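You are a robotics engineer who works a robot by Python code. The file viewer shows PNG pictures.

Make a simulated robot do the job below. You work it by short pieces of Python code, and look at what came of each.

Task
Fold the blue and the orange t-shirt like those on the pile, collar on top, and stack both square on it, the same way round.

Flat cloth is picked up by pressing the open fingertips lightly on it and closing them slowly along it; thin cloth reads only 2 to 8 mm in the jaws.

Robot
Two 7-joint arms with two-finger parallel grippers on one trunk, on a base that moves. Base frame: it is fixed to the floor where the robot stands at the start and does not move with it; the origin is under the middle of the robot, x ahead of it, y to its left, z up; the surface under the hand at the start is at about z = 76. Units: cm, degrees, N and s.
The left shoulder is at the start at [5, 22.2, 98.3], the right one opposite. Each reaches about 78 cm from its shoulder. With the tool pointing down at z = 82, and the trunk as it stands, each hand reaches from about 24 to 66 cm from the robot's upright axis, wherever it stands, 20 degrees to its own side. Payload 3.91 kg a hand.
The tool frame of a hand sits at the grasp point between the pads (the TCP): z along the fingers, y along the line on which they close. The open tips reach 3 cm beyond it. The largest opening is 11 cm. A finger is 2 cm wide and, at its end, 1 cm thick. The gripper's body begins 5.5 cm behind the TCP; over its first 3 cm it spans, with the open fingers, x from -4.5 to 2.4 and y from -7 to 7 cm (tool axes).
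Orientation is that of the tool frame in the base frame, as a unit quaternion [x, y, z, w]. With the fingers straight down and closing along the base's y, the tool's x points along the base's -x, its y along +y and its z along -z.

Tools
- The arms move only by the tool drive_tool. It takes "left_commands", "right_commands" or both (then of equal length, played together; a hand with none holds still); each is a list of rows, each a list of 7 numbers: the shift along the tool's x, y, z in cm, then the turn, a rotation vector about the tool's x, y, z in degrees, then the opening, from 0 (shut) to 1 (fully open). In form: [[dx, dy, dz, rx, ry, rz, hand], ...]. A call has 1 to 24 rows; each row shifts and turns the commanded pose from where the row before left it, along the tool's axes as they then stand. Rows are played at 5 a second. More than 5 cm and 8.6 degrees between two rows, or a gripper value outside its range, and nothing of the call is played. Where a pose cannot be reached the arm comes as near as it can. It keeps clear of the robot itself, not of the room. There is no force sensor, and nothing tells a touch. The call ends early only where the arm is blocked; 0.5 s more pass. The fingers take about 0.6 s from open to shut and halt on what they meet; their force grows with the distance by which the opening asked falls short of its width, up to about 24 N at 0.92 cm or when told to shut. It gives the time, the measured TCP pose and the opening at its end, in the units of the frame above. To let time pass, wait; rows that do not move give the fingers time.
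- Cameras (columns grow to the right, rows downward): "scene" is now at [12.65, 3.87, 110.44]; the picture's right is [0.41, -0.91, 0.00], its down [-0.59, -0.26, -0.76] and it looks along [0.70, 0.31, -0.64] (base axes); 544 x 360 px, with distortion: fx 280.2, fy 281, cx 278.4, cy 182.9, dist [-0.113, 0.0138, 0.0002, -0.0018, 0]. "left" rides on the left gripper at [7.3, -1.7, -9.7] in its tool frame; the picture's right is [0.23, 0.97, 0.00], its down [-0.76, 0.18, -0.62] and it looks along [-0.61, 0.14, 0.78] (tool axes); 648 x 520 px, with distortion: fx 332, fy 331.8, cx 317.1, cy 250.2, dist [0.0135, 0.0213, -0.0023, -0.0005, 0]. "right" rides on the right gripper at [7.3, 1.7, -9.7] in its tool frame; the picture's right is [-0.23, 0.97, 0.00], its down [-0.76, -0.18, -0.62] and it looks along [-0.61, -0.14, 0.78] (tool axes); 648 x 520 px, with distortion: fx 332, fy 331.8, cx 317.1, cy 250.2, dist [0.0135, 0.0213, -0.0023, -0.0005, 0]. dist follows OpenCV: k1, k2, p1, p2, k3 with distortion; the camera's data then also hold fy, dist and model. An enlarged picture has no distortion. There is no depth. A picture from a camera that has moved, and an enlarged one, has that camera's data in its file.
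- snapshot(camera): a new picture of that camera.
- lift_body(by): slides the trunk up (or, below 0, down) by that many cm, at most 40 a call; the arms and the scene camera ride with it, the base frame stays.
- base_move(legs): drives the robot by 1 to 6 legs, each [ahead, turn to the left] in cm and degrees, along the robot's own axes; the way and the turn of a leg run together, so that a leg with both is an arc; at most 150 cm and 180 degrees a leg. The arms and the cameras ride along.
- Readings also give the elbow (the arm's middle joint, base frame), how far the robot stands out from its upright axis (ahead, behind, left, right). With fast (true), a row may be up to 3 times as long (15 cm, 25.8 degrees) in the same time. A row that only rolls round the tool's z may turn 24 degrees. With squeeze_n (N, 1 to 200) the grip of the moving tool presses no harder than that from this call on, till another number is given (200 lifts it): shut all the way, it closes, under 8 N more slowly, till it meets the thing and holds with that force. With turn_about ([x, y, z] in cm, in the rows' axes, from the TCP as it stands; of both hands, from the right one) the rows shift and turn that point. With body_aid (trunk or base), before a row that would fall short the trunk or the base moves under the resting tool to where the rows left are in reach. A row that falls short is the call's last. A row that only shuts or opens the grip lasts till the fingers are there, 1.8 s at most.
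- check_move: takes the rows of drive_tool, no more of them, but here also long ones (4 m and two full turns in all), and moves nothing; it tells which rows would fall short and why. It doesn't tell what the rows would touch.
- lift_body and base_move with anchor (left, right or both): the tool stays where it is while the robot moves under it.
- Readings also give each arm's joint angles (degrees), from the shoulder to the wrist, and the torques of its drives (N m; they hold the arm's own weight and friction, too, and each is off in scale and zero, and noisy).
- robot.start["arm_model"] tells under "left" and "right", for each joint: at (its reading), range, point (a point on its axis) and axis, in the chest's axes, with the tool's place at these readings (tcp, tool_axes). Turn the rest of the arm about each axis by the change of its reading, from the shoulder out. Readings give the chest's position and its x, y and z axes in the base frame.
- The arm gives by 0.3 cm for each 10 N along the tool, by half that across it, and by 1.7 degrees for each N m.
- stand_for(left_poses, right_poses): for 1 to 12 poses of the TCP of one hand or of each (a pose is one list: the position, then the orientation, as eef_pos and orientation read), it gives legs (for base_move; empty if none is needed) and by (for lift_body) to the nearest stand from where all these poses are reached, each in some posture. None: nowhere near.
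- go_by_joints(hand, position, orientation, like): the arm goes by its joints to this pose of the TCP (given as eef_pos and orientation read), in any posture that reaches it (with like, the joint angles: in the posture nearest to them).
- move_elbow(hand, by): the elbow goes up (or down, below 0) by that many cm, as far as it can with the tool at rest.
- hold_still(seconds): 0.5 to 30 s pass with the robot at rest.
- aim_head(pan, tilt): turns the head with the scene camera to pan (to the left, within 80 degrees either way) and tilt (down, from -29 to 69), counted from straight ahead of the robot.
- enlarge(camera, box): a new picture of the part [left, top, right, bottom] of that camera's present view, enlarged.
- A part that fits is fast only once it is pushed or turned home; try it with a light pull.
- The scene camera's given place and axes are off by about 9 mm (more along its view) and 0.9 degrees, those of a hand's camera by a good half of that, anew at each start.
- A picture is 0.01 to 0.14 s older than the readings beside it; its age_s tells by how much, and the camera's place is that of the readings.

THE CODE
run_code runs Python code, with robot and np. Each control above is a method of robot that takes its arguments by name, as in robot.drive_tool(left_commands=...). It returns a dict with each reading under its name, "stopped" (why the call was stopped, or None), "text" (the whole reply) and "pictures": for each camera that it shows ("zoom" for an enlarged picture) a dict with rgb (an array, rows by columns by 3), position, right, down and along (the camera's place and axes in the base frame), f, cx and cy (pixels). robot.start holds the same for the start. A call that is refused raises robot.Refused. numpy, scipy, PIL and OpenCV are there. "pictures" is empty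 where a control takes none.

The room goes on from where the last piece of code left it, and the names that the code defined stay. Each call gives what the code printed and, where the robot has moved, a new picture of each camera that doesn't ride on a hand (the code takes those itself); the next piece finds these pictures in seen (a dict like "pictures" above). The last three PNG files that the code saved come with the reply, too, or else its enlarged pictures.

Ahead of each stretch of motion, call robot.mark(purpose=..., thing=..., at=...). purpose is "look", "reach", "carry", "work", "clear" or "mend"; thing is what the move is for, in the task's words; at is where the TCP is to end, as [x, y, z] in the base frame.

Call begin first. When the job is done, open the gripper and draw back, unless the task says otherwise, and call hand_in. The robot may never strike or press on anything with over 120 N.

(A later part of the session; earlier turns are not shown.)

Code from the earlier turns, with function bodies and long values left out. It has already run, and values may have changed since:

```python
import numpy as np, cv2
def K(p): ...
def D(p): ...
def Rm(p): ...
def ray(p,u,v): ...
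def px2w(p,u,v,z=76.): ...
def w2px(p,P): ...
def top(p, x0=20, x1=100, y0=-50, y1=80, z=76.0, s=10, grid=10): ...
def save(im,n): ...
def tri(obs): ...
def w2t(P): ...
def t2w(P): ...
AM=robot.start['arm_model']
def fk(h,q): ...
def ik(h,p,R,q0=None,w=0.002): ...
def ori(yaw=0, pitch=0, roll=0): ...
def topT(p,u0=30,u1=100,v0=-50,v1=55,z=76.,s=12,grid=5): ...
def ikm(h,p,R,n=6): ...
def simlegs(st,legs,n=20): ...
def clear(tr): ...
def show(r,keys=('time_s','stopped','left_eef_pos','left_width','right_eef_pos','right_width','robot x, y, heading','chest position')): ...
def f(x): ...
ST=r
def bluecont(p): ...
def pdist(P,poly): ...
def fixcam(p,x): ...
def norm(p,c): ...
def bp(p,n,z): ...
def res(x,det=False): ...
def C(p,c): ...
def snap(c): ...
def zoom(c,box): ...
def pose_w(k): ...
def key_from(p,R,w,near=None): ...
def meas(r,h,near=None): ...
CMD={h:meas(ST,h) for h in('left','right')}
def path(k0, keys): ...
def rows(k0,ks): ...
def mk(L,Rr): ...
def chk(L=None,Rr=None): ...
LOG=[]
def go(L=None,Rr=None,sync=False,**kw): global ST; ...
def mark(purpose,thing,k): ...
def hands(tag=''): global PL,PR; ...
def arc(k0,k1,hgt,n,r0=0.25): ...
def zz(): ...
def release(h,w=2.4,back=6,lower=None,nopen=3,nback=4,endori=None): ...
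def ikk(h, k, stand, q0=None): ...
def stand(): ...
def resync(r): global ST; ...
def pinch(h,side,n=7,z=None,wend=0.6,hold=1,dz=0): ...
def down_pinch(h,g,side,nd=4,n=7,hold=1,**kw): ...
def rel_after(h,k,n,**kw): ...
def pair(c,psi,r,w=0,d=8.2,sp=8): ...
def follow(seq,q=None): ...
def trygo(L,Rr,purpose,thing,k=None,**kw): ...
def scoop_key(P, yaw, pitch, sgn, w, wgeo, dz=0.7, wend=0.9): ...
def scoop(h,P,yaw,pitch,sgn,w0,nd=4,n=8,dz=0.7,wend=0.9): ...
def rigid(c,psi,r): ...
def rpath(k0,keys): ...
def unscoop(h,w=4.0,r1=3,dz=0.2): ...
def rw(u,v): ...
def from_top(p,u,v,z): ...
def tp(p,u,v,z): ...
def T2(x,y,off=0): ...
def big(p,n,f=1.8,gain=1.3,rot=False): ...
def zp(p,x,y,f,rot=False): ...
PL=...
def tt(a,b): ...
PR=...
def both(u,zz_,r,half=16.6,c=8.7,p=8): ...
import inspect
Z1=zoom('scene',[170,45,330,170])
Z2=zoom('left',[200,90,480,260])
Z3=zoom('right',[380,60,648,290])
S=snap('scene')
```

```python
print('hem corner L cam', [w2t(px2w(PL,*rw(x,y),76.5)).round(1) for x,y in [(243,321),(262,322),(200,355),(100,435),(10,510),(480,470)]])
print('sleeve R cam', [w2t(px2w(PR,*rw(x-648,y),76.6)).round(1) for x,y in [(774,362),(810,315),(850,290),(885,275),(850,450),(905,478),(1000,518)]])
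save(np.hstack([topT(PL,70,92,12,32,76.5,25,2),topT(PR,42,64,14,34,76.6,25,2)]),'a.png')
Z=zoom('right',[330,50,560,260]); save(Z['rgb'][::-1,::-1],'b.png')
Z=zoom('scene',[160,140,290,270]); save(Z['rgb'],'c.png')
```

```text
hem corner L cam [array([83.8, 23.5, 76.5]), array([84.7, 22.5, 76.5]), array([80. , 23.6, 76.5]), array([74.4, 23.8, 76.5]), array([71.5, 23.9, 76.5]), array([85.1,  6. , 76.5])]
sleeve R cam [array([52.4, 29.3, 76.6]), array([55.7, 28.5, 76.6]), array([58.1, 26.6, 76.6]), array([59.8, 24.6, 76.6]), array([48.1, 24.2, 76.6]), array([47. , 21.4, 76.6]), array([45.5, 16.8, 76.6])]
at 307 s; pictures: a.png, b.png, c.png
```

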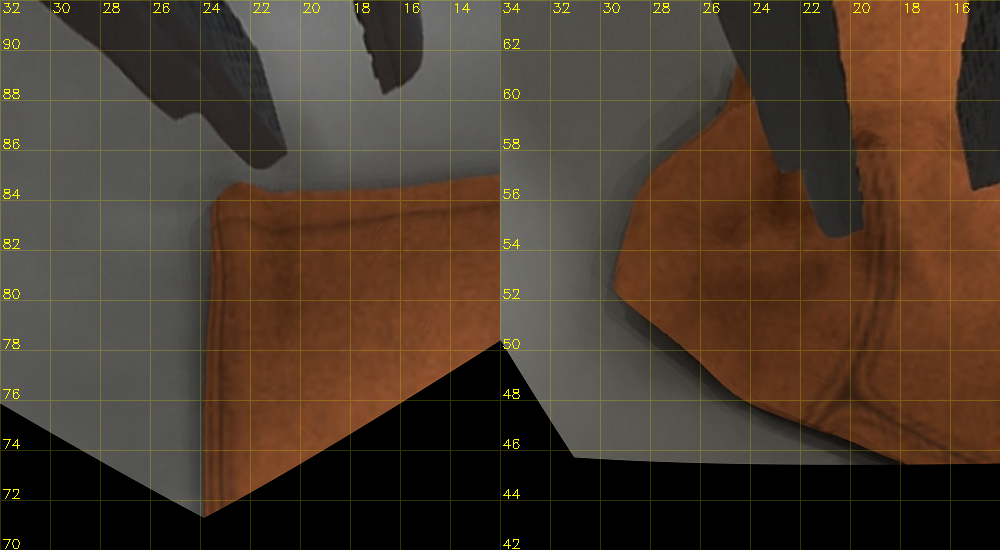

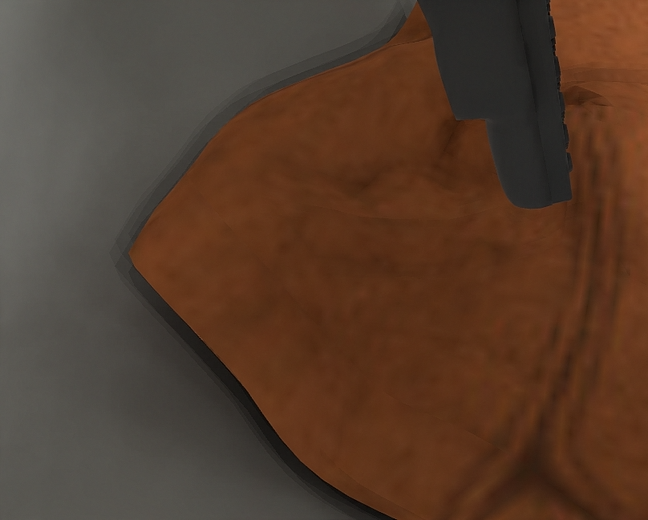

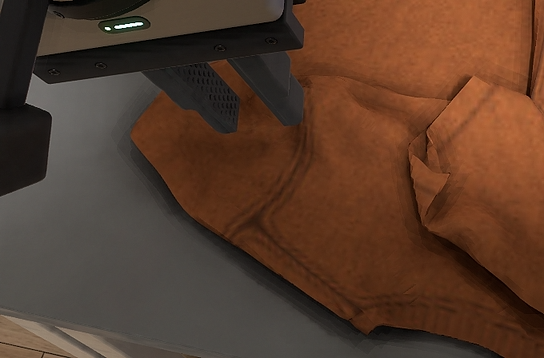

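```python
L=path(CMD['left'],[(4,[76,29,86,7,14,-10,2.8]),(9,[62,32.5,86,2,5,-3,3.4]),(15,[53.4,27.9,81.5,0,0,0,3.8])])
Rr=path(CMD['right'],[(4,[55,8,86.5,9,8,-4,2.7]),(8,[66.5,7,86.5,5,17,0,3.1]),(12,[77.5,16,83.5,1,25,0,3.4]),(15,[81,21.6,80.3,0,26,0,3.5])])
st=stand(); 
def chain(h,k,st,q0=None):
    q,e=ikk(h,k,st,q0); P,Q,pts=fk(h,q); return q,e,np.vstack([np.array(pts),P])
def segd(A,B):
    a=np.vstack([np.linspace(A[i],A[i+1],8) for i in range(1,len(A)-1)]); b=np.vstack([np.linspace(B[i],B[i+1],8) for i in range(1,len(B)-1)])
    return np.linalg.norm(a[:,None]-b[None],axis=2).min()
ql=qr=None
for a,b in zip(L,Rr):
    ql,e1,A=chain('left',a,st,ql); qr,e2,B=chain('right',b,st,qr); print(round(segd(A,B),1),round(e1,2),round(e2,2),end=' | ')
chk(L,Rr)
```

```text
19.1 0.0 0.0 | 23.3 0.0 0.0 | 27.4 0.0 0.0 | 29.4 0.0 0.0 | 28.2 0.0 0.0 | 26.4 0.0 0.0 | 25.4 0.0 0.0 | 25.6 0.0 0.0 | 25.5 0.0 0.0 | 23.5 0.0 0.0 | 20.9 0.0 0.0 | 19.3 0.0 0.0 | 18.6 0.0 0.0 | 18.6 0.0 0.0 | 19.0 0.0 0.0 | left_commands 15 max step 3.36 3.82
right_commands 15 max step 4.15 2.86
every row is in reach
at 307 s; pictures: scene
```

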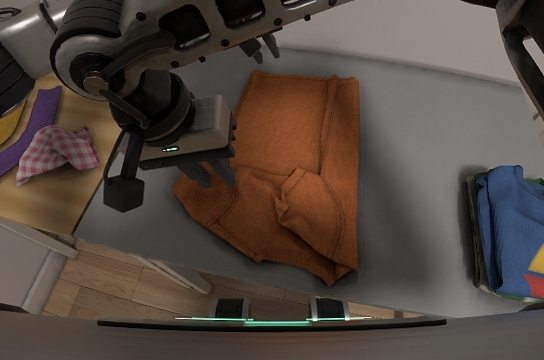

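```python
if trygo(L,Rr,'reach','orange t-shirt, left sleeve and hem corner',k=[53.4,27.6,76.2,0,0,0,3.8]):
    hands(); save(np.hstack([topT(PR,70,92,12,32,76.5,25,2),topT(PL,42,64,14,34,76.6,25,2)]),'a.png'); zz()
```

```text
left cmd [53.4 27.9 81.5 -0.  -0.  -0.   3.8] is [53.28 27.93 81.53  0.15  0.01  0.11  3.68] tq [9.   0.17 5.82 0.34 0.07 0.06 0.05]
right cmd [81.  21.6 80.3  0.  26.   0.   3.5] is [81.09 21.5  80.45  0.11 25.97 -0.17  3.51] tq [14.51  0.58  3.8  -1.16 -0.41 -0.22  0.06]
t 310.8 stopped None chest z 106.4
at 311 s; pictures: scene, h.png, a.png, z.png
```

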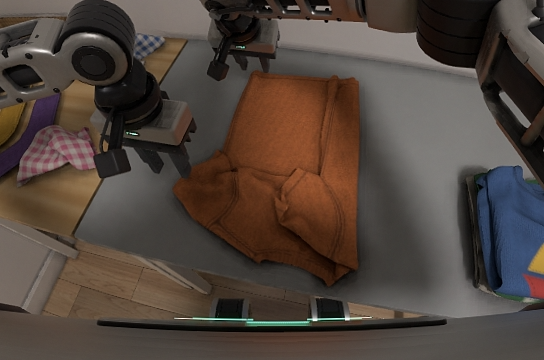

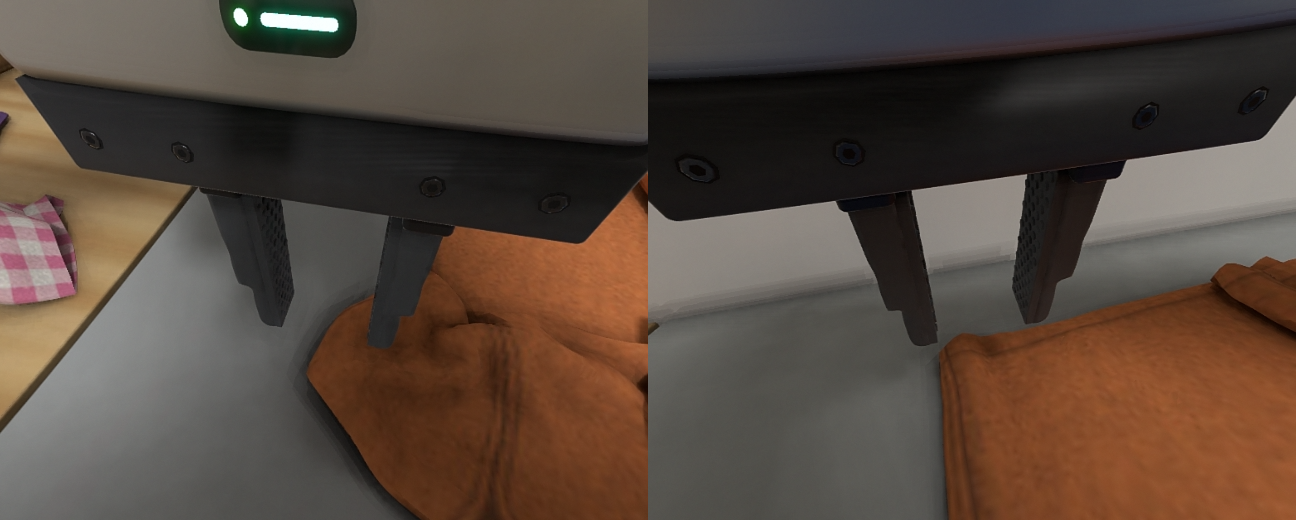

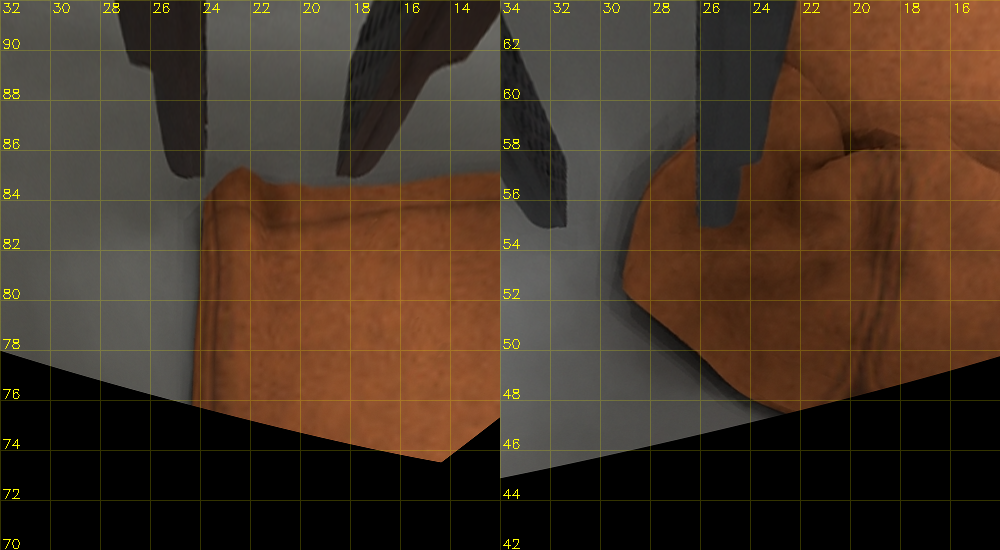

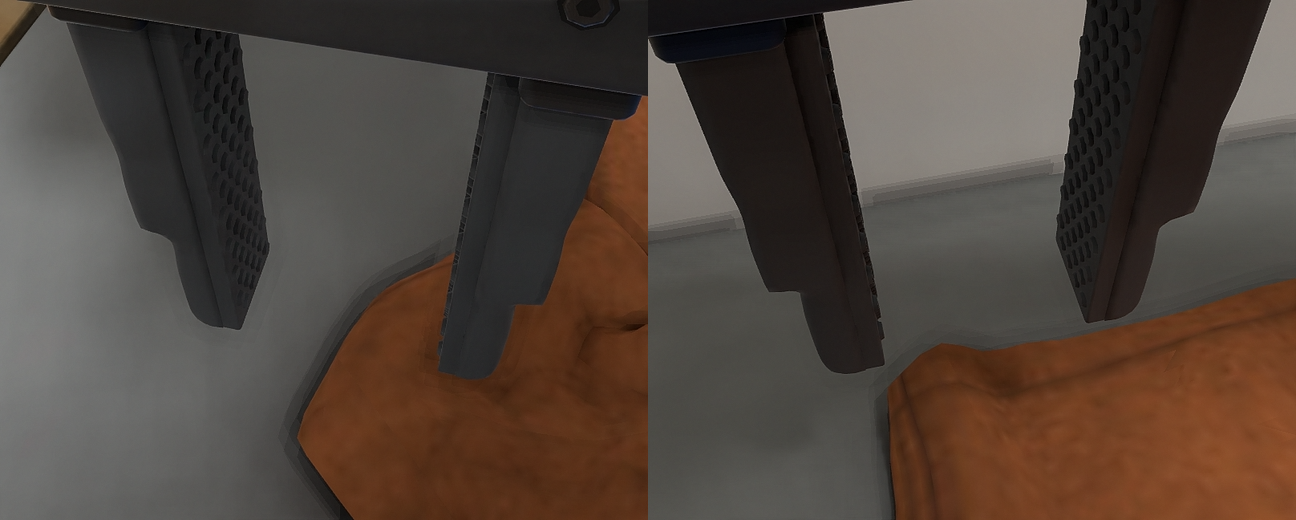

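```python
L=down_pinch('left',[53.5,27.5,76.25,0,0,0,3.7],-1)
Rr=down_pinch('right',[83.0,22.35,76.4,0,26,0,3.5],-1)
print(np.array(L)[-3:],np.array(Rr)[-3:])
if trygo(L,Rr,'reach','orange t-shirt, left sleeve and hem corner'):
    hands(); zz()
```

```text
[[53.5  25.95 76.25  0.    0.    0.    0.53]
 [53.5  25.95 76.25  0.    0.    0.    0.  ]
 [53.5  25.95 76.25  0.    0.    0.    0.  ]] [[83.  20.9 76.4  0.  26.   0.   0.5]
 [83.  20.9 76.4  0.  26.   0.   0. ]
 [83.  20.9 76.4  0.  26.   0.   0. ]]
left cmd [53.5  25.95 76.25  0.    0.    0.    0.  ] is [53.51 25.98 76.34  0.15  0.25  0.21  0.38] tq [ 8.51  0.68  4.76  1.05 -0.03  0.09  0.07]
right cmd [83.  20.9 76.4  0.  26.   0.   0. ] is [83.17 20.78 76.7   0.13 26.42 -0.09  0.52] tq [12.71 -0.45  2.42 -1.4  -0.07 -0.09  0.01]
t 319.0 stopped None chest z 106.36
at 319 s; pictures: scene, h.png, z.png
```

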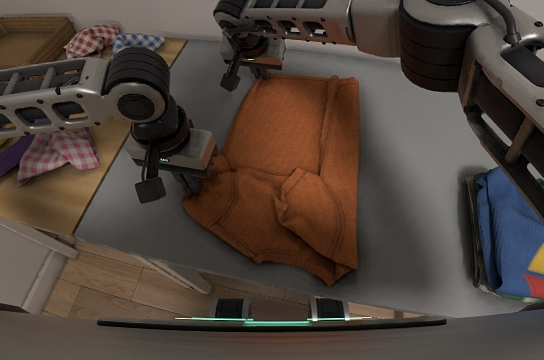

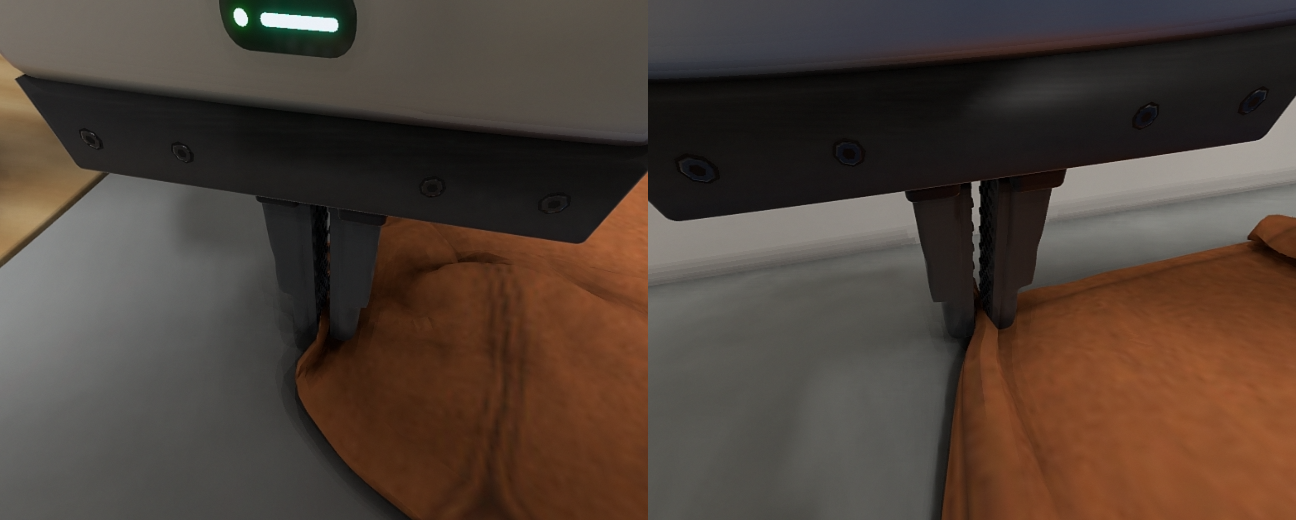

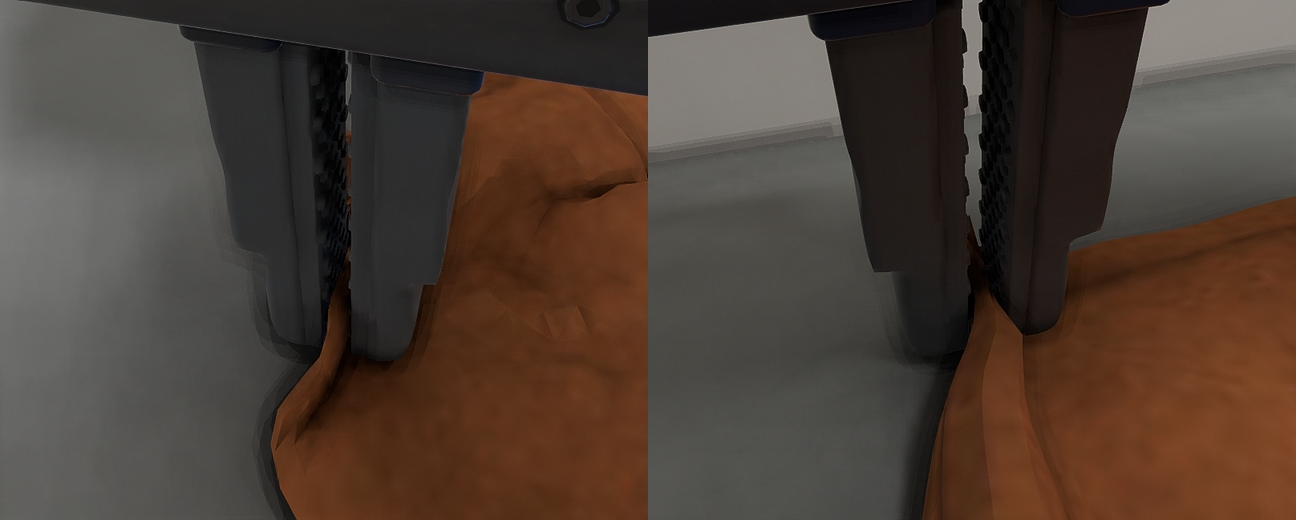

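```python
kl=np.array([52.0,27.0,77.3,0,0,0,0]); kr=np.array([83.0,20.9,76.9,0,25,0,0])
el=np.array([51.8,6.2,78.8,0,0,26,0]); er=np.array([83.2,13.9,77.6,0,20,35,0])
L=path(CMD['left'],[(3,kl)])+arc(kl,el,6.8,16); Rr=path(CMD['right'],[(3,kr)])+arc(kr,er,2.6,16)
st=stand(); ql=qr=None
for a,b in zip(L,Rr):
    ql,e1,A=chain('left',a,st,ql); qr,e2,B=chain('right',b,st,qr); print(a[:6].round(1),b[:6].round(1),round(segd(A,B),1),round(e1,2),round(e2,2),ql.round(0))
chk(L,Rr)
print(AM['left']['range'])
```

```text
[53.  26.3 76.6  0.   0.   0. ] [83.  20.9 76.6  0.  25.7  0. ] 20.8 0.0 0.0 [ 76.  47. -92. 126.  76. -86.  68.]
[52.4 26.7 77.   0.   0.   0. ] [83.  20.9 76.8  0.  25.3  0. ] 21.7 0.0 0.0 [ 77.  49. -92. 127.  76. -86.  68.]
[52.  27.  77.3  0.   0.   0. ] [83.  20.9 76.9  0.  25.   0. ] 22.2 0.0 0.0 [ 77.  50. -92. 128.  76. -86.  68.]
[52.  26.9 78.3  0.   0.   0. ] [83.  20.9 77.3  0.  25.   0. ] 22.2 0.0 0.0 [ 78.  50. -91. 129.  78. -87.  68.]
[52.  26.5 79.5  0.   0.   0. ] [83.  20.7 77.7  0.  25.   0. ] 22.1 0.0 0.0 [ 79.  49. -90. 129.  80. -89.  69.]
[52.  25.8 80.7  0.   0.   0. ] [83.  20.5 78.2  0.  25.   0. ] 22.0 0.0 0.0 [ 81.  48. -88. 130.  82. -90.  70.]
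[52.  24.7 81.9  0.   0.   0. ] [83.  20.1 78.7  0.  25.   0. ] 21.7 0.0 0.0 [ 82.  45. -87. 130.  84. -91.  73.]
[52.  23.1 83.   0.   0.   1.5] [83.  19.6 79.1  0.  24.7  2. ] 21.6 0.0 0.0 [ 84.  41. -87. 129.  86. -94.  77.]
[51.9 21.2 83.9  0.   0.   3.4] [83.1 18.9 79.5  0.  24.4  4.5] 21.5 0.0 0.0 [ 86.  35. -87. 128.  87. -96.  81.]
[51.9 19.  84.6  0.   0.   5.5] [83.1 18.2 79.7  0.  23.9  7.4] 21.3 0.0 0.0 [ 87.  28. -87. 126.  88. -98.  86.]
[51.9 16.6 84.8  0.   0.   7.9] [83.1 17.4 79.8  0.  23.5 10.6] 21.1 0.0 0.0 [  88.   22.  -88.  123.   89. -100.   90.]
[51.9 14.2 84.8  0.   0.  10.4] [83.1 16.6 79.8  0.  23.  14. ] 20.9 0.0 0.0 [  89.   15.  -89.  119.   90. -102.   93.]
[51.9 12.  84.4  0.   0.  13. ] [83.1 15.9 79.7  0.  22.5 17.5] 20.5 0.0 0.0 [  89.    8.  -90.  115.   90. -103.   95.]
[51.8 10.1 83.7  0.   0.  15.6] [83.2 15.2 79.4  0.  22.  21. ] 20.2 0.0 0.0 [  89.    2.  -92.  110.   90. -104.   97.]
[51.8  8.5 82.8  0.   0.  18.1] [83.2 14.7 79.1  0.  21.5 24.4] 19.7 0.0 0.0 [  88.   -3.  -94.  106.   89. -105.   98.]
[51.8  7.4 81.7  0.   0.  20.5] [83.2 14.3 78.7  0.  21.1 27.6] 18.5 0.0 0.0 [  87.   -7.  -96.  102.   89. -106.   98.]
[51.8  6.7 80.7  0.   0.  22.6] [83.2 14.1 78.3  0.  20.6 30.5] 17.8 0.0 0.0 [  86.  -10.  -98.   99.   88. -106.   98.]
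[51.8  6.3 79.7  0.   0.  24.5] [83.2 13.9 77.9  0.  20.3 33. ] 17.4 0.0 0.0 [  86.  -12.  -99.   96.   88. -106.   98.]
[51.8  6.2 78.8  0.   0.  26. ] [83.2 13.9 77.6  0.  20.  35. ] 17.3 0.0 0.0 [  85.  -13. -101.   95.   87. -107.   97.]
left_commands 19 max step 2.51 2.59
right_commands 19 max step 0.96 3.52
every row is in reach
[[-66.0, 170.0], [-23.0, 147.0], [-147.0, 147.0], [2.0, 144.0], [-164.0, 164.0], [-115.0, 115.0], [-172.0, 172.0]]
at 319 s; pictures: scene
```

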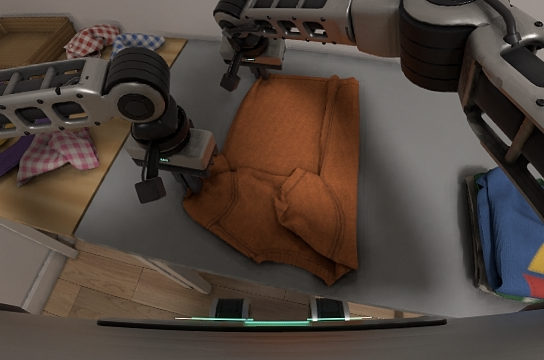

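```python
L=path(CMD['left'],[(3,kl)])+arc(kl,el,6.8,16); Rr=path(CMD['right'],[(3,kr)])+arc(kr,er,2.35,16)
if trygo(L,Rr,'work','orange t-shirt, fold the left side in'):
    hands(); S=snap('scene'); save(topT(S,35,95,-15,40,76.5,13),'t.png')
    save(np.hstack([topT(PR,68,92,4,28,76.8,22,2),topT(PL,40,64,0,24,76.8,22,2)]),'a.png')
```

```text
left cmd [51.8  6.2 78.8  0.   0.  26.   0. ] is [51.8   6.33 78.7   0.18  0.18 25.83  0.37] tq [ 9.31  0.13  6.19  0.16  0.03 -0.31  0.08]
right cmd [83.2 13.9 77.6  0.  20.  35.   0. ] is [83.3  13.82 77.7   0.07 20.22 35.    0.46] tq [14.12 -0.22  5.58 -0.09 -0.04 -0.69  0.06]
t 323.2 stopped None chest z 106.28
at 323 s; pictures: scene, h.png, t.png, a.png
```

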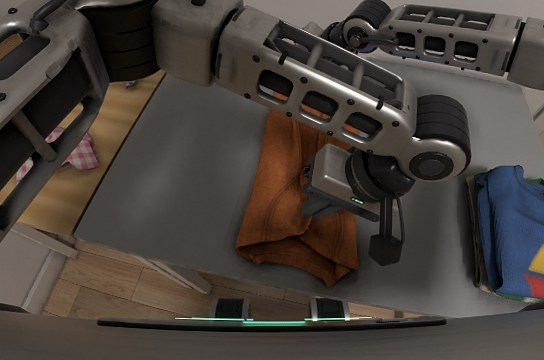

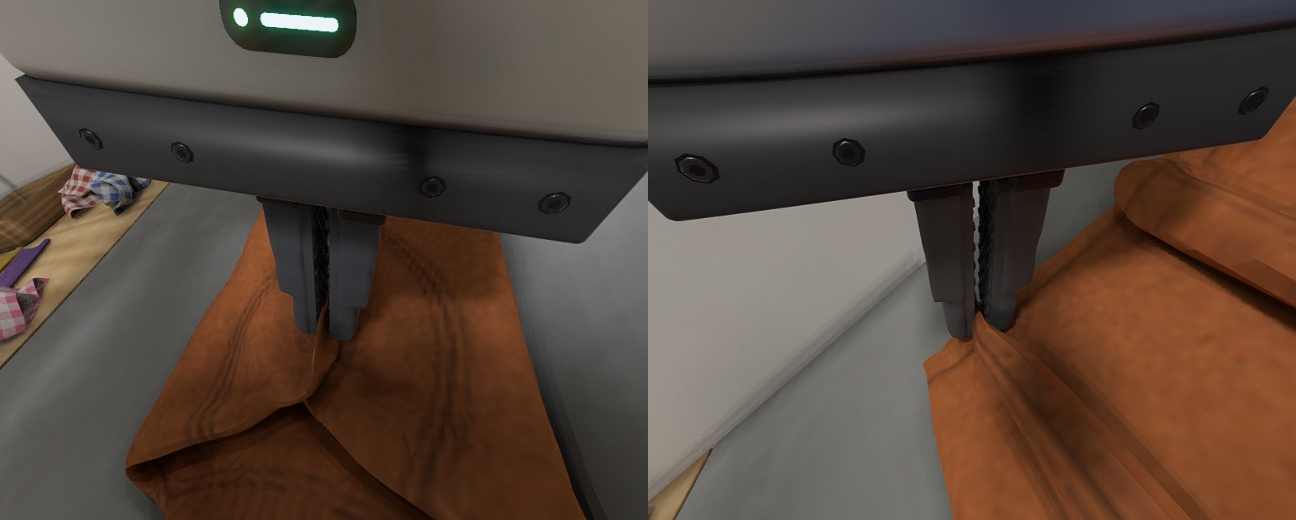

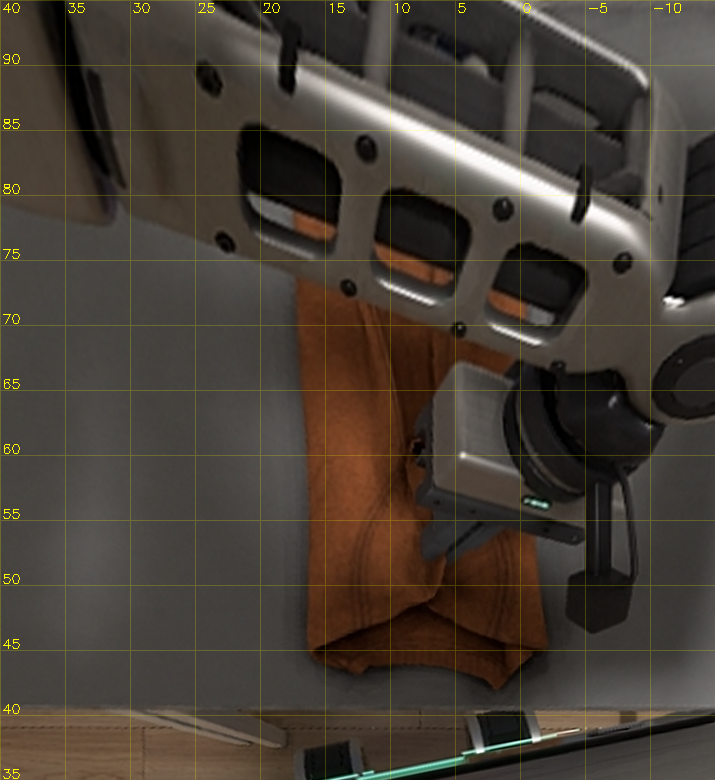

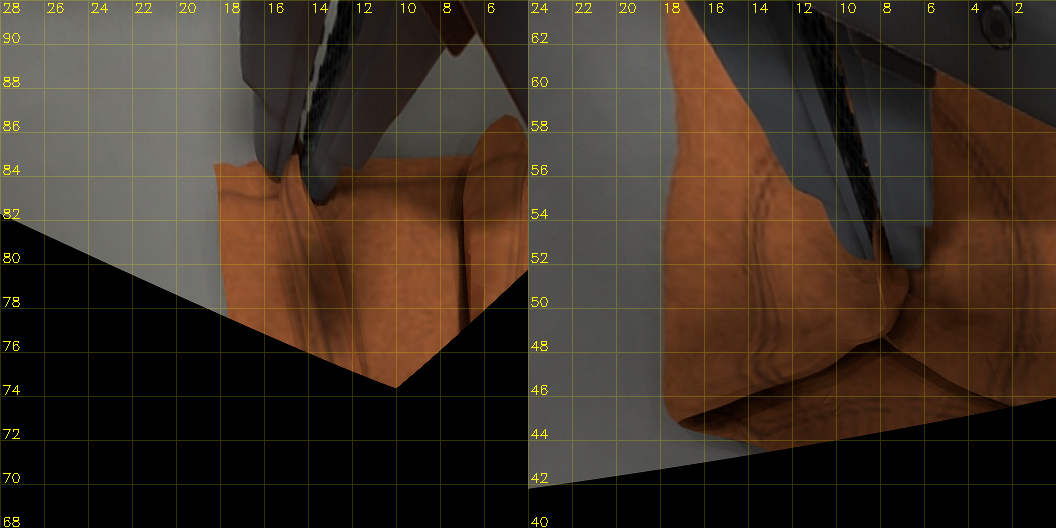

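```python
L=rel_after('left',[51.8,5.2,78.6,0,0,29,0],2,endori=[0,0,10],back=7,nback=5)
Rr=rel_after('right',[83.2,13.5,77.6,0,20,38,0],2,endori=[0,20,22],back=7,nback=5)
if trygo(L,Rr,'clear','orange t-shirt, left flap'):
    hands(); S=snap('scene'); save(topT(S,35,95,-15,40,76.5,13),'t.png')
```

```text
left cmd [51.8   2.51 85.11  0.    0.   10.    2.4 ] is [51.95  2.61 85.16  0.08  0.1  10.24  2.37] tq [10.14  0.03  6.52 -0.87  0.05 -0.21  0.04]
right cmd [80.81 10.08 83.28  0.   20.   22.    2.4 ] is [80.78 10.04 83.39 -0.2  20.14 22.1   2.37] tq [13.21 -0.91  5.66 -1.05 -0.14 -0.45  0.03]
t 325.6 stopped None chest z 106.28
at 326 s; pictures: scene, h.png, t.png
```

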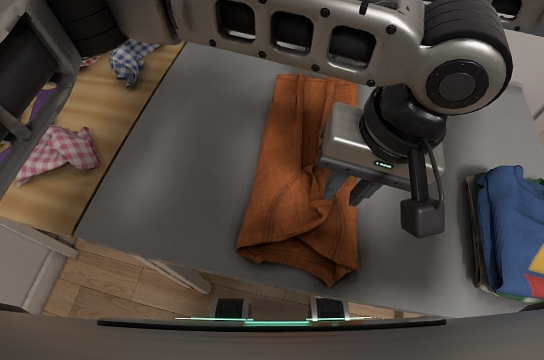

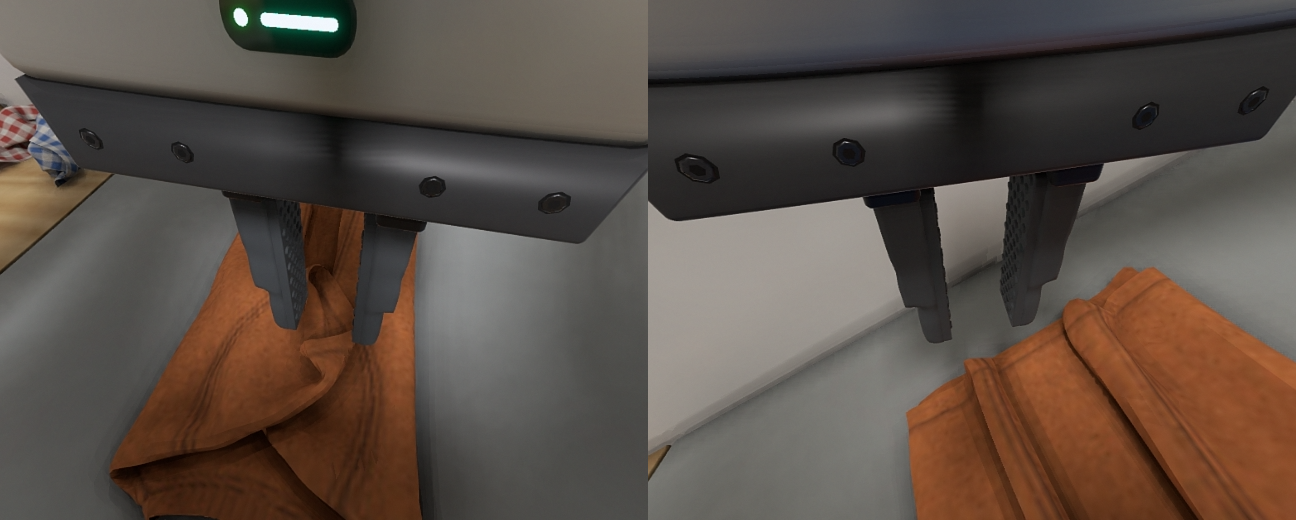

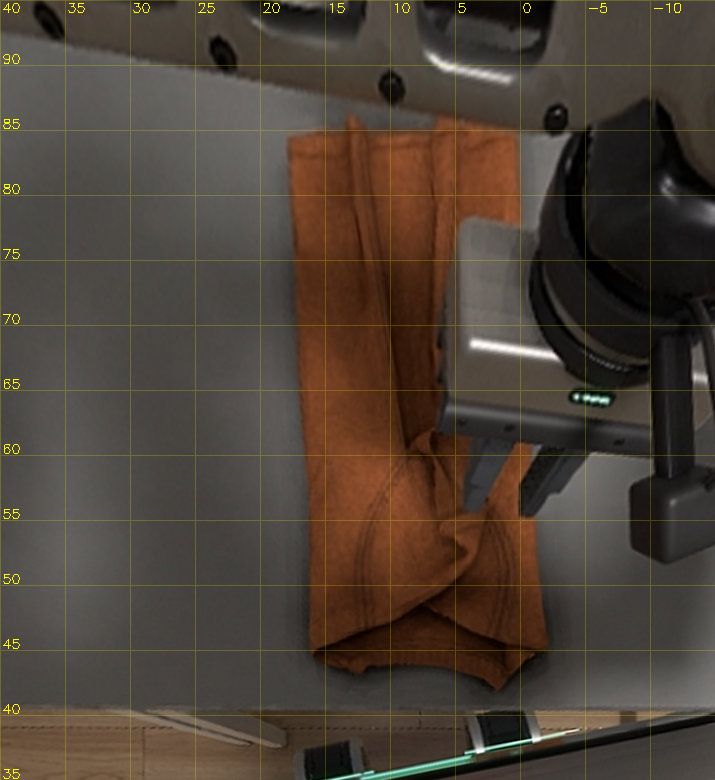

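```python
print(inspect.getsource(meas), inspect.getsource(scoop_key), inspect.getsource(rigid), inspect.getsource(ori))
for r in LOG:
    try:
        c=w2t(r['chest position']); ax=r['chest axes'][0]
        print(r['time_s'],np.round([c[0],c[1],np.degrees(np.arctan2(ax[1],ax[0]))-8.8,c[2]],0),'L',meas(r,'left',np.zeros(7)).round(1),'R',meas(r,'right',np.zeros(7)).round(1))
    except Exception as e: print(e)
Z=zoom('scene',[220,150,380,295]); save(Z['rgb'],'a.png')
Z2=zoom('left',[180,0,560,300]); save(Z2['rgb'][::-1,::-1],'b.png')
```

```text
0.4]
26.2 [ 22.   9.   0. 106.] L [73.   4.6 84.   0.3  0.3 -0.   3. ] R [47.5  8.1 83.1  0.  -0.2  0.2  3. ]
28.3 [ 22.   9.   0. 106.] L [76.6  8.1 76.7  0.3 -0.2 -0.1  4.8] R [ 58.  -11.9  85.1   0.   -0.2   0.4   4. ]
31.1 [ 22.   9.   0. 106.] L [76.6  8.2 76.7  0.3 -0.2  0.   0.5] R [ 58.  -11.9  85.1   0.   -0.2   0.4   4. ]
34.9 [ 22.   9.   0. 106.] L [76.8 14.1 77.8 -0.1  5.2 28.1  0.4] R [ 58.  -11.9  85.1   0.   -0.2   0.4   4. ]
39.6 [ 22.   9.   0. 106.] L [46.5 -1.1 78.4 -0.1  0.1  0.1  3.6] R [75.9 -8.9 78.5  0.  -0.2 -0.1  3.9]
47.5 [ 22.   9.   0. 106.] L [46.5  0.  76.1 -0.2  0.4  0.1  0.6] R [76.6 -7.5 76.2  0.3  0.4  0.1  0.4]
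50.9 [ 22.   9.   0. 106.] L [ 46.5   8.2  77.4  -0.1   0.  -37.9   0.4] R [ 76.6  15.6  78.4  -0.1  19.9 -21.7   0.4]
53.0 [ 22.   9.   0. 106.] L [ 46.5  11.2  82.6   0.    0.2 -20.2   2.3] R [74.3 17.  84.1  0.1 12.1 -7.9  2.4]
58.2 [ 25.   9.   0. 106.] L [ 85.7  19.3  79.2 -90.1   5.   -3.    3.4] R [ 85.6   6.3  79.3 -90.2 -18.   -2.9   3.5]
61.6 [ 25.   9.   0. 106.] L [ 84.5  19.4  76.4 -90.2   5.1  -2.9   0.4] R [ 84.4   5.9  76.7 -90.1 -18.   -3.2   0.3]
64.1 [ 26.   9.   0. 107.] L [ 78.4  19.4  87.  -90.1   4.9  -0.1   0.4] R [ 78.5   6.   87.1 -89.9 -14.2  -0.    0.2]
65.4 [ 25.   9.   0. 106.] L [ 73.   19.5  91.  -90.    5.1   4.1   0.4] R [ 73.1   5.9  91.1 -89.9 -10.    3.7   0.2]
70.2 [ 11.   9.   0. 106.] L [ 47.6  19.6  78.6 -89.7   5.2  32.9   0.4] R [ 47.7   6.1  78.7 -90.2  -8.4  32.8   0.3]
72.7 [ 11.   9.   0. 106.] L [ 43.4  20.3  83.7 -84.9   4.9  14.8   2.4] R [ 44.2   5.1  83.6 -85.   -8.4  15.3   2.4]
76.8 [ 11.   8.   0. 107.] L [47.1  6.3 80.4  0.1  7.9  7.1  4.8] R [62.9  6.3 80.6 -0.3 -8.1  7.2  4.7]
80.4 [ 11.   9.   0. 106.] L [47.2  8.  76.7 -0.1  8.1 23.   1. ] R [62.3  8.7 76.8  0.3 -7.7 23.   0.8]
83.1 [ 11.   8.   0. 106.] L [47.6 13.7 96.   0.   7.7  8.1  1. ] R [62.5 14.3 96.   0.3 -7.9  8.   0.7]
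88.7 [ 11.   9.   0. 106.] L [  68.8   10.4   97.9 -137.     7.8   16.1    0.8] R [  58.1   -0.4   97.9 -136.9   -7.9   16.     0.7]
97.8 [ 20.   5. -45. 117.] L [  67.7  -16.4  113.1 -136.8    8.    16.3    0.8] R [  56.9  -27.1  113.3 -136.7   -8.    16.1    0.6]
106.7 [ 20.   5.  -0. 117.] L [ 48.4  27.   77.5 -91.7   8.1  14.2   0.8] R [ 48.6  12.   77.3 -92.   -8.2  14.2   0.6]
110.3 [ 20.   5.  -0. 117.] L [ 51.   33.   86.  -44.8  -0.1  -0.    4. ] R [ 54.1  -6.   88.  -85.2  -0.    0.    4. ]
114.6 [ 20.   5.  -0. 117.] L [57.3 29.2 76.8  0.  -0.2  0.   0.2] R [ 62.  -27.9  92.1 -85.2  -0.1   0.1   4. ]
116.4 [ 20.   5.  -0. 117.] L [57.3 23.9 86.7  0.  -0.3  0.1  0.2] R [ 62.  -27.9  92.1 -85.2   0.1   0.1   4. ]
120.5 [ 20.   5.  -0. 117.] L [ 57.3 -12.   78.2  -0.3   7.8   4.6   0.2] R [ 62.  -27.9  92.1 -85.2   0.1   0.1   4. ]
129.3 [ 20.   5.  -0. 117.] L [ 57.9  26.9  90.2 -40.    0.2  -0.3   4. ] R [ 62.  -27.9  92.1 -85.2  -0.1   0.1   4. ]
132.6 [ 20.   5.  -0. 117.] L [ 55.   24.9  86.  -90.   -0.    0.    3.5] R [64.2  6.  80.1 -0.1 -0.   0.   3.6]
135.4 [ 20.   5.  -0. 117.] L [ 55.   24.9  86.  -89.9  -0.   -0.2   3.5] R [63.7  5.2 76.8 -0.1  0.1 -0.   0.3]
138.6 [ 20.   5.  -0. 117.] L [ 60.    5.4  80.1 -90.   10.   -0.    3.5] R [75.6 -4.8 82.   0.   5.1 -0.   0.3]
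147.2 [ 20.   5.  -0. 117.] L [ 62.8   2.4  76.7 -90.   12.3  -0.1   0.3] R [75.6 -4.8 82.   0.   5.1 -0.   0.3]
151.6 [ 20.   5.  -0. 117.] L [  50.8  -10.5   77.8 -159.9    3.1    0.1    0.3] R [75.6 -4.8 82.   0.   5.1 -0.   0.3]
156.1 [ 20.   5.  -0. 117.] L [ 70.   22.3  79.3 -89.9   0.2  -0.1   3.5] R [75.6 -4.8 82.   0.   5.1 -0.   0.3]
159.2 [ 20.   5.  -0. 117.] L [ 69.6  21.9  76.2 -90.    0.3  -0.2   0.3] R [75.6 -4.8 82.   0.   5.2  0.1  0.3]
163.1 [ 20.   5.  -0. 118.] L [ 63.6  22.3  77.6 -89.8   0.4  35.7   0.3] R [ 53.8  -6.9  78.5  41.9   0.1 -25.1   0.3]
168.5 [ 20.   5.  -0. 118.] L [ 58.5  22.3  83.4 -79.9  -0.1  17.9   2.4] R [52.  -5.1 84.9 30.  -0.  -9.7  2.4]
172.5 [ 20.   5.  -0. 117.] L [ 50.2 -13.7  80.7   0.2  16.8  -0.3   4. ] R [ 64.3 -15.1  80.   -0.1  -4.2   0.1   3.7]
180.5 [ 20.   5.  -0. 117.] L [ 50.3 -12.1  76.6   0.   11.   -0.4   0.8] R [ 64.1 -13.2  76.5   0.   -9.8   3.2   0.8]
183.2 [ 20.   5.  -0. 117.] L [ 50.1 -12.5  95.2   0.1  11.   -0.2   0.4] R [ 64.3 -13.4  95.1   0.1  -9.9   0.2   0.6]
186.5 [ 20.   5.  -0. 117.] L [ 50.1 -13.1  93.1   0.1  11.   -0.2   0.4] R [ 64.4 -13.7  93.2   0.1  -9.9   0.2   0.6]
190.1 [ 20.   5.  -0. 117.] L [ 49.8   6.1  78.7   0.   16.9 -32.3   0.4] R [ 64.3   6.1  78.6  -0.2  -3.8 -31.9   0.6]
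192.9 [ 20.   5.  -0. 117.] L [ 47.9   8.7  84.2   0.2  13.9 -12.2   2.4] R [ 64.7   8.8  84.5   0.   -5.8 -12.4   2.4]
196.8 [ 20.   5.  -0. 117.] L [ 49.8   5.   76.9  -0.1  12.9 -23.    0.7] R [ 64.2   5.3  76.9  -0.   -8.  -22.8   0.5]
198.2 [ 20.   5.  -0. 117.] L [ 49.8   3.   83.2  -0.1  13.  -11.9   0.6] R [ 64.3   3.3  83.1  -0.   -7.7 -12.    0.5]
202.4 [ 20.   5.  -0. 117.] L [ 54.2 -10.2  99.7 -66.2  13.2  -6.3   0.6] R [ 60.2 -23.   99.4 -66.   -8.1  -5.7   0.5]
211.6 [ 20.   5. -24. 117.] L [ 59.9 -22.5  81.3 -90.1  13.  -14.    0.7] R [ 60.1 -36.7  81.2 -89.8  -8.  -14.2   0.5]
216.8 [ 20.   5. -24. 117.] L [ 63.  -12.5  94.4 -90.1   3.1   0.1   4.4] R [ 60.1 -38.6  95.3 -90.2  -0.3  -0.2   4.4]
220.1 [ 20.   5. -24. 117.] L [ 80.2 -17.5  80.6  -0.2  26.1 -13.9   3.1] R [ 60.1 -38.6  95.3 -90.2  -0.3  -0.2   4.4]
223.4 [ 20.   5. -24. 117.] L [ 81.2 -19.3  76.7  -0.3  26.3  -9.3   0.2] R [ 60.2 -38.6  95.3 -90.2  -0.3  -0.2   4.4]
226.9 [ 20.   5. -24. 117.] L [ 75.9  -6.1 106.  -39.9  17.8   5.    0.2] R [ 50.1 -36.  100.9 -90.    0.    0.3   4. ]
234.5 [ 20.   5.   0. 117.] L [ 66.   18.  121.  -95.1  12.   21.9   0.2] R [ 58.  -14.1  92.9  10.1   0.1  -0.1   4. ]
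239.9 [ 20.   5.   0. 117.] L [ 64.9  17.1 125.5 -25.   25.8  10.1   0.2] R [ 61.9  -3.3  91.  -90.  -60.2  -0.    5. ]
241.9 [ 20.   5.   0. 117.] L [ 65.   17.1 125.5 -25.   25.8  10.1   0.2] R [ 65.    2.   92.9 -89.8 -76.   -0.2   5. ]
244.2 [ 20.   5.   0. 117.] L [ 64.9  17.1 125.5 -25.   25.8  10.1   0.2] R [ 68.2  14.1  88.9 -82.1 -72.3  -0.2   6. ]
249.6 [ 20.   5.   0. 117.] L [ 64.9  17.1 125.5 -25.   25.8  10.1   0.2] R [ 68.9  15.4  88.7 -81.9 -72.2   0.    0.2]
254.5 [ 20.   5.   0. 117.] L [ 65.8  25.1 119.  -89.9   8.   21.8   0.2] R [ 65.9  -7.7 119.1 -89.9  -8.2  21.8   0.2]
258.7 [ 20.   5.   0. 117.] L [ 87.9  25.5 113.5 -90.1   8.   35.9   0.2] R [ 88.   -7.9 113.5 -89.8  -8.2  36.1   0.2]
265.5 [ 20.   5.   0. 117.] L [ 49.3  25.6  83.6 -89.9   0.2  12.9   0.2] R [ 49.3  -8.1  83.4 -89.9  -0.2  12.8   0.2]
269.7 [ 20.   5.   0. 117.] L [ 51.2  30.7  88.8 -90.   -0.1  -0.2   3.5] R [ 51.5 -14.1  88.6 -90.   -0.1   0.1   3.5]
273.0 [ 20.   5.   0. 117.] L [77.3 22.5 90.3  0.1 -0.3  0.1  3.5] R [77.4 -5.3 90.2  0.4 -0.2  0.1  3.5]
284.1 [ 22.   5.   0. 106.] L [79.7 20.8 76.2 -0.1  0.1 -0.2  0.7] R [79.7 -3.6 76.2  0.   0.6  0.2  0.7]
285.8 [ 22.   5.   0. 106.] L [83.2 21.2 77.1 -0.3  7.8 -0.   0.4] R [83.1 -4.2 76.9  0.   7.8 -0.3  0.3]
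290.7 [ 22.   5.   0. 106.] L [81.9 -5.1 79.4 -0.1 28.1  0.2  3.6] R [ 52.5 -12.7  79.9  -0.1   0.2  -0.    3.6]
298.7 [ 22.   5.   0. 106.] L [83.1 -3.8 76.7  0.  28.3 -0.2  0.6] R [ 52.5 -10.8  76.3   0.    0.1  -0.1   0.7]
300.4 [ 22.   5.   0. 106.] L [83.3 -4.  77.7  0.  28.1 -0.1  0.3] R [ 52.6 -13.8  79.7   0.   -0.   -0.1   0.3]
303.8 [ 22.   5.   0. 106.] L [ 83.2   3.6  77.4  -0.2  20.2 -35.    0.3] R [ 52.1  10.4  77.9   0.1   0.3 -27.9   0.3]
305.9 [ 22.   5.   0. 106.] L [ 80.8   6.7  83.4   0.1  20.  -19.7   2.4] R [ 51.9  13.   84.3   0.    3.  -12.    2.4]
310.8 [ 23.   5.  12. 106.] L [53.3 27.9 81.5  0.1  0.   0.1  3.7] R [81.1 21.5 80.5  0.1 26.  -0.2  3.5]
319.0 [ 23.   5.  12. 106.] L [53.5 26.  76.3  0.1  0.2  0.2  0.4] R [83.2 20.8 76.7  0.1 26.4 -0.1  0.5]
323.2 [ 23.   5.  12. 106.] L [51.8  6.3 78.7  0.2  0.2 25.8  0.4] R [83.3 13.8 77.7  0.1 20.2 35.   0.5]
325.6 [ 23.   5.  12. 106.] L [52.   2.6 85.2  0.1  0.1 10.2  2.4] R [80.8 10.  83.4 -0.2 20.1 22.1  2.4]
at 326 s; pictures: a.png, b.png
```

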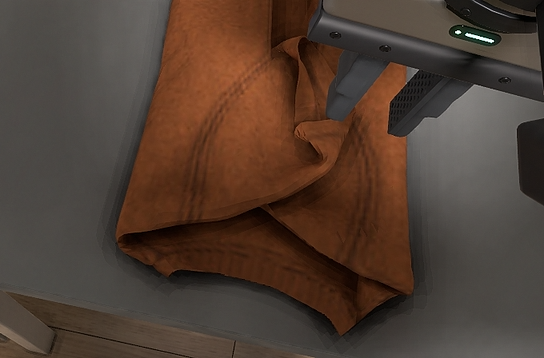

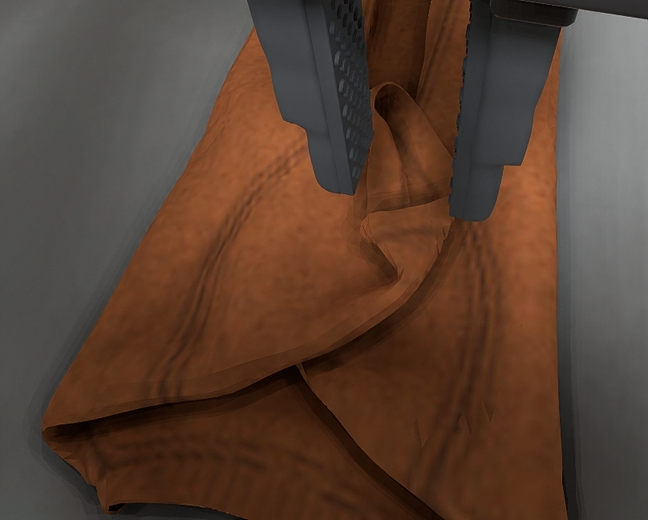

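```python
mark('reach','orange t-shirt, hem corners',[84,15.6,76.4,-90,5,-3,3.5])
resync(robot.base_move(legs=[[1.6,-11.5]]))
st=stand()
L=path(CMD['left'],[(5,[60,13,88,-30,2,3,2.8]),(10,[75,19,86,-62,4,0,3.2]),(16,[83.5,15.9,80.5,-88,5,-3,3.5])])
Rr=path(CMD['right'],[(5,[81,-3,86,-33,10,10,2.8]),(10,[82,-2,85,-62,-6,3,3.2]),(16,[84.3,2.4,80.5,-88,-18,-3,3.5])])
ql=qr=None
for a,b in zip(L,Rr):
    ql,e1,A=chain('left',a,st,ql); qr,e2,B=chain('right',b,st,qr); print(a[:6].round(1),b[:6].round(1),round(segd(A,B),1),round(e1,2),round(e2,2))
chk(L,Rr)
S=snap('scene'); save(topT(S,35,95,-15,40,76.5,13),'t.png')
```

```text
None t 326.9 stand [ 25.     5.13   0.08 106.2 ] {'left': array([ 52.38,  -2.97,  85.1 , -11.44,   0.11,  10.21,   2.4 ]), 'right': array([ 82.25,  -1.36,  83.39, -11.58,  20.13,  22.16,   2.4 ])}
[ 53.3  -0.6  85.6 -13.8   0.4   9.1] [ 82.   -1.6  83.8 -14.4  18.8  20.4] 19.5 0.0 0.0
[ 54.6   3.   86.3 -17.1   0.7   7.6] [ 81.7  -2.1  84.5 -18.3  17.   17.9] 20.5 0.0 0.0
[ 56.2   6.9  87.1 -21.    1.1   5.8] [ 81.4  -2.5  85.2 -22.9  14.9  15. ] 21.6 0.0 0.0
[ 58.   10.5  87.7 -25.4   1.6   4.2] [ 81.1  -2.9  85.8 -28.   12.5  12.2] 22.7 0.0 0.0
[ 60.  13.  88. -30.   2.   3.] [ 81.  -3.  86. -33.  10.  10.] 23.6 0.0 0.0
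[ 62.5  14.7  87.9 -35.5   2.4   2.2] [ 81.1  -2.9  85.9 -38.4   7.1   8.3] 24.0 0.0 0.0
[ 65.8  16.4  87.6 -42.2   2.9   1.6] [ 81.2  -2.8  85.8 -44.4   3.8   6.8] 24.4 0.0 0.0
[ 69.3  17.7  87.1 -49.2   3.3   1. ] [ 81.5  -2.6  85.6 -50.6   0.2   5.5] 23.9 0.0 0.0
[ 72.5  18.7  86.6 -56.1   3.7   0.5] [ 81.7  -2.3  85.3 -56.6  -3.1   4.2] 23.3 0.0 0.0
[ 75.  19.  86. -62.   4.   0.] [ 82.  -2.  85. -62.  -6.   3.] 22.7 0.0 0.0
[ 76.9  18.8  85.2 -67.4   4.2  -0.6] [ 82.3  -1.5  84.5 -67.2  -8.5   1.8] 21.7 0.0 0.0
[ 78.7  18.3  84.2 -72.8   4.4  -1.2] [ 82.8  -0.7  83.7 -72.6 -11.    0.5] 20.2 0.0 0.0
[ 80.4  17.6  83.  -77.9   4.6  -1.8] [ 83.3   0.3  82.7 -77.8 -13.4  -0.7] 18.5 0.0 0.0
[ 81.8  16.8  81.9 -82.4   4.8  -2.3] [ 83.7   1.2  81.7 -82.3 -15.5  -1.7] 16.8 0.0 0.0
[ 82.8  16.2  81.  -85.9   4.9  -2.7] [ 84.1   2.   80.9 -85.9 -17.   -2.5] 15.5 0.0 0.0
[ 83.5  15.9  80.5 -88.    5.   -3. ] [ 84.3   2.4  80.5 -88.  -18.   -3. ] 14.7 0.0 0.0
left_commands 16 max step 4.4 7.14
right_commands 16 max step 1.4 6.94
every row is in reach
at 327 s; pictures: scene, t.png
```

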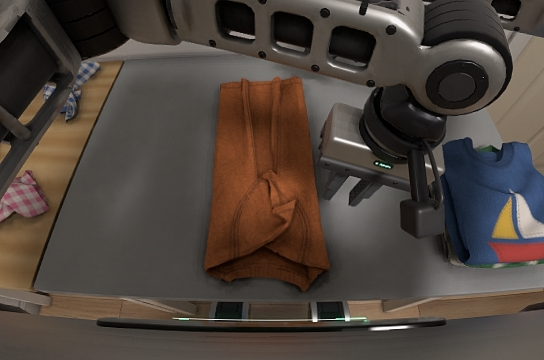

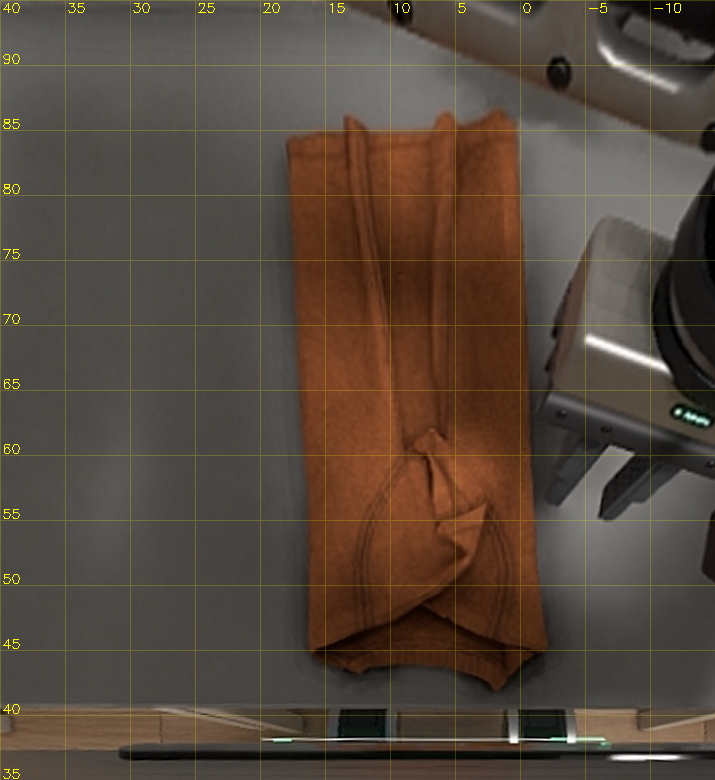

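```python
hands(); Z=zoom('scene',[225,155,325,260]); save(Z['rgb'],'a.png')
Z2=zoom('left',[340,120,580,320]); save(Z2['rgb'][::-1,::-1],'b.png'); print(Z['rgb'].shape)
```

```text
(358, 544, 3)
at 327 s; pictures: h.png, a.png, b.png
```

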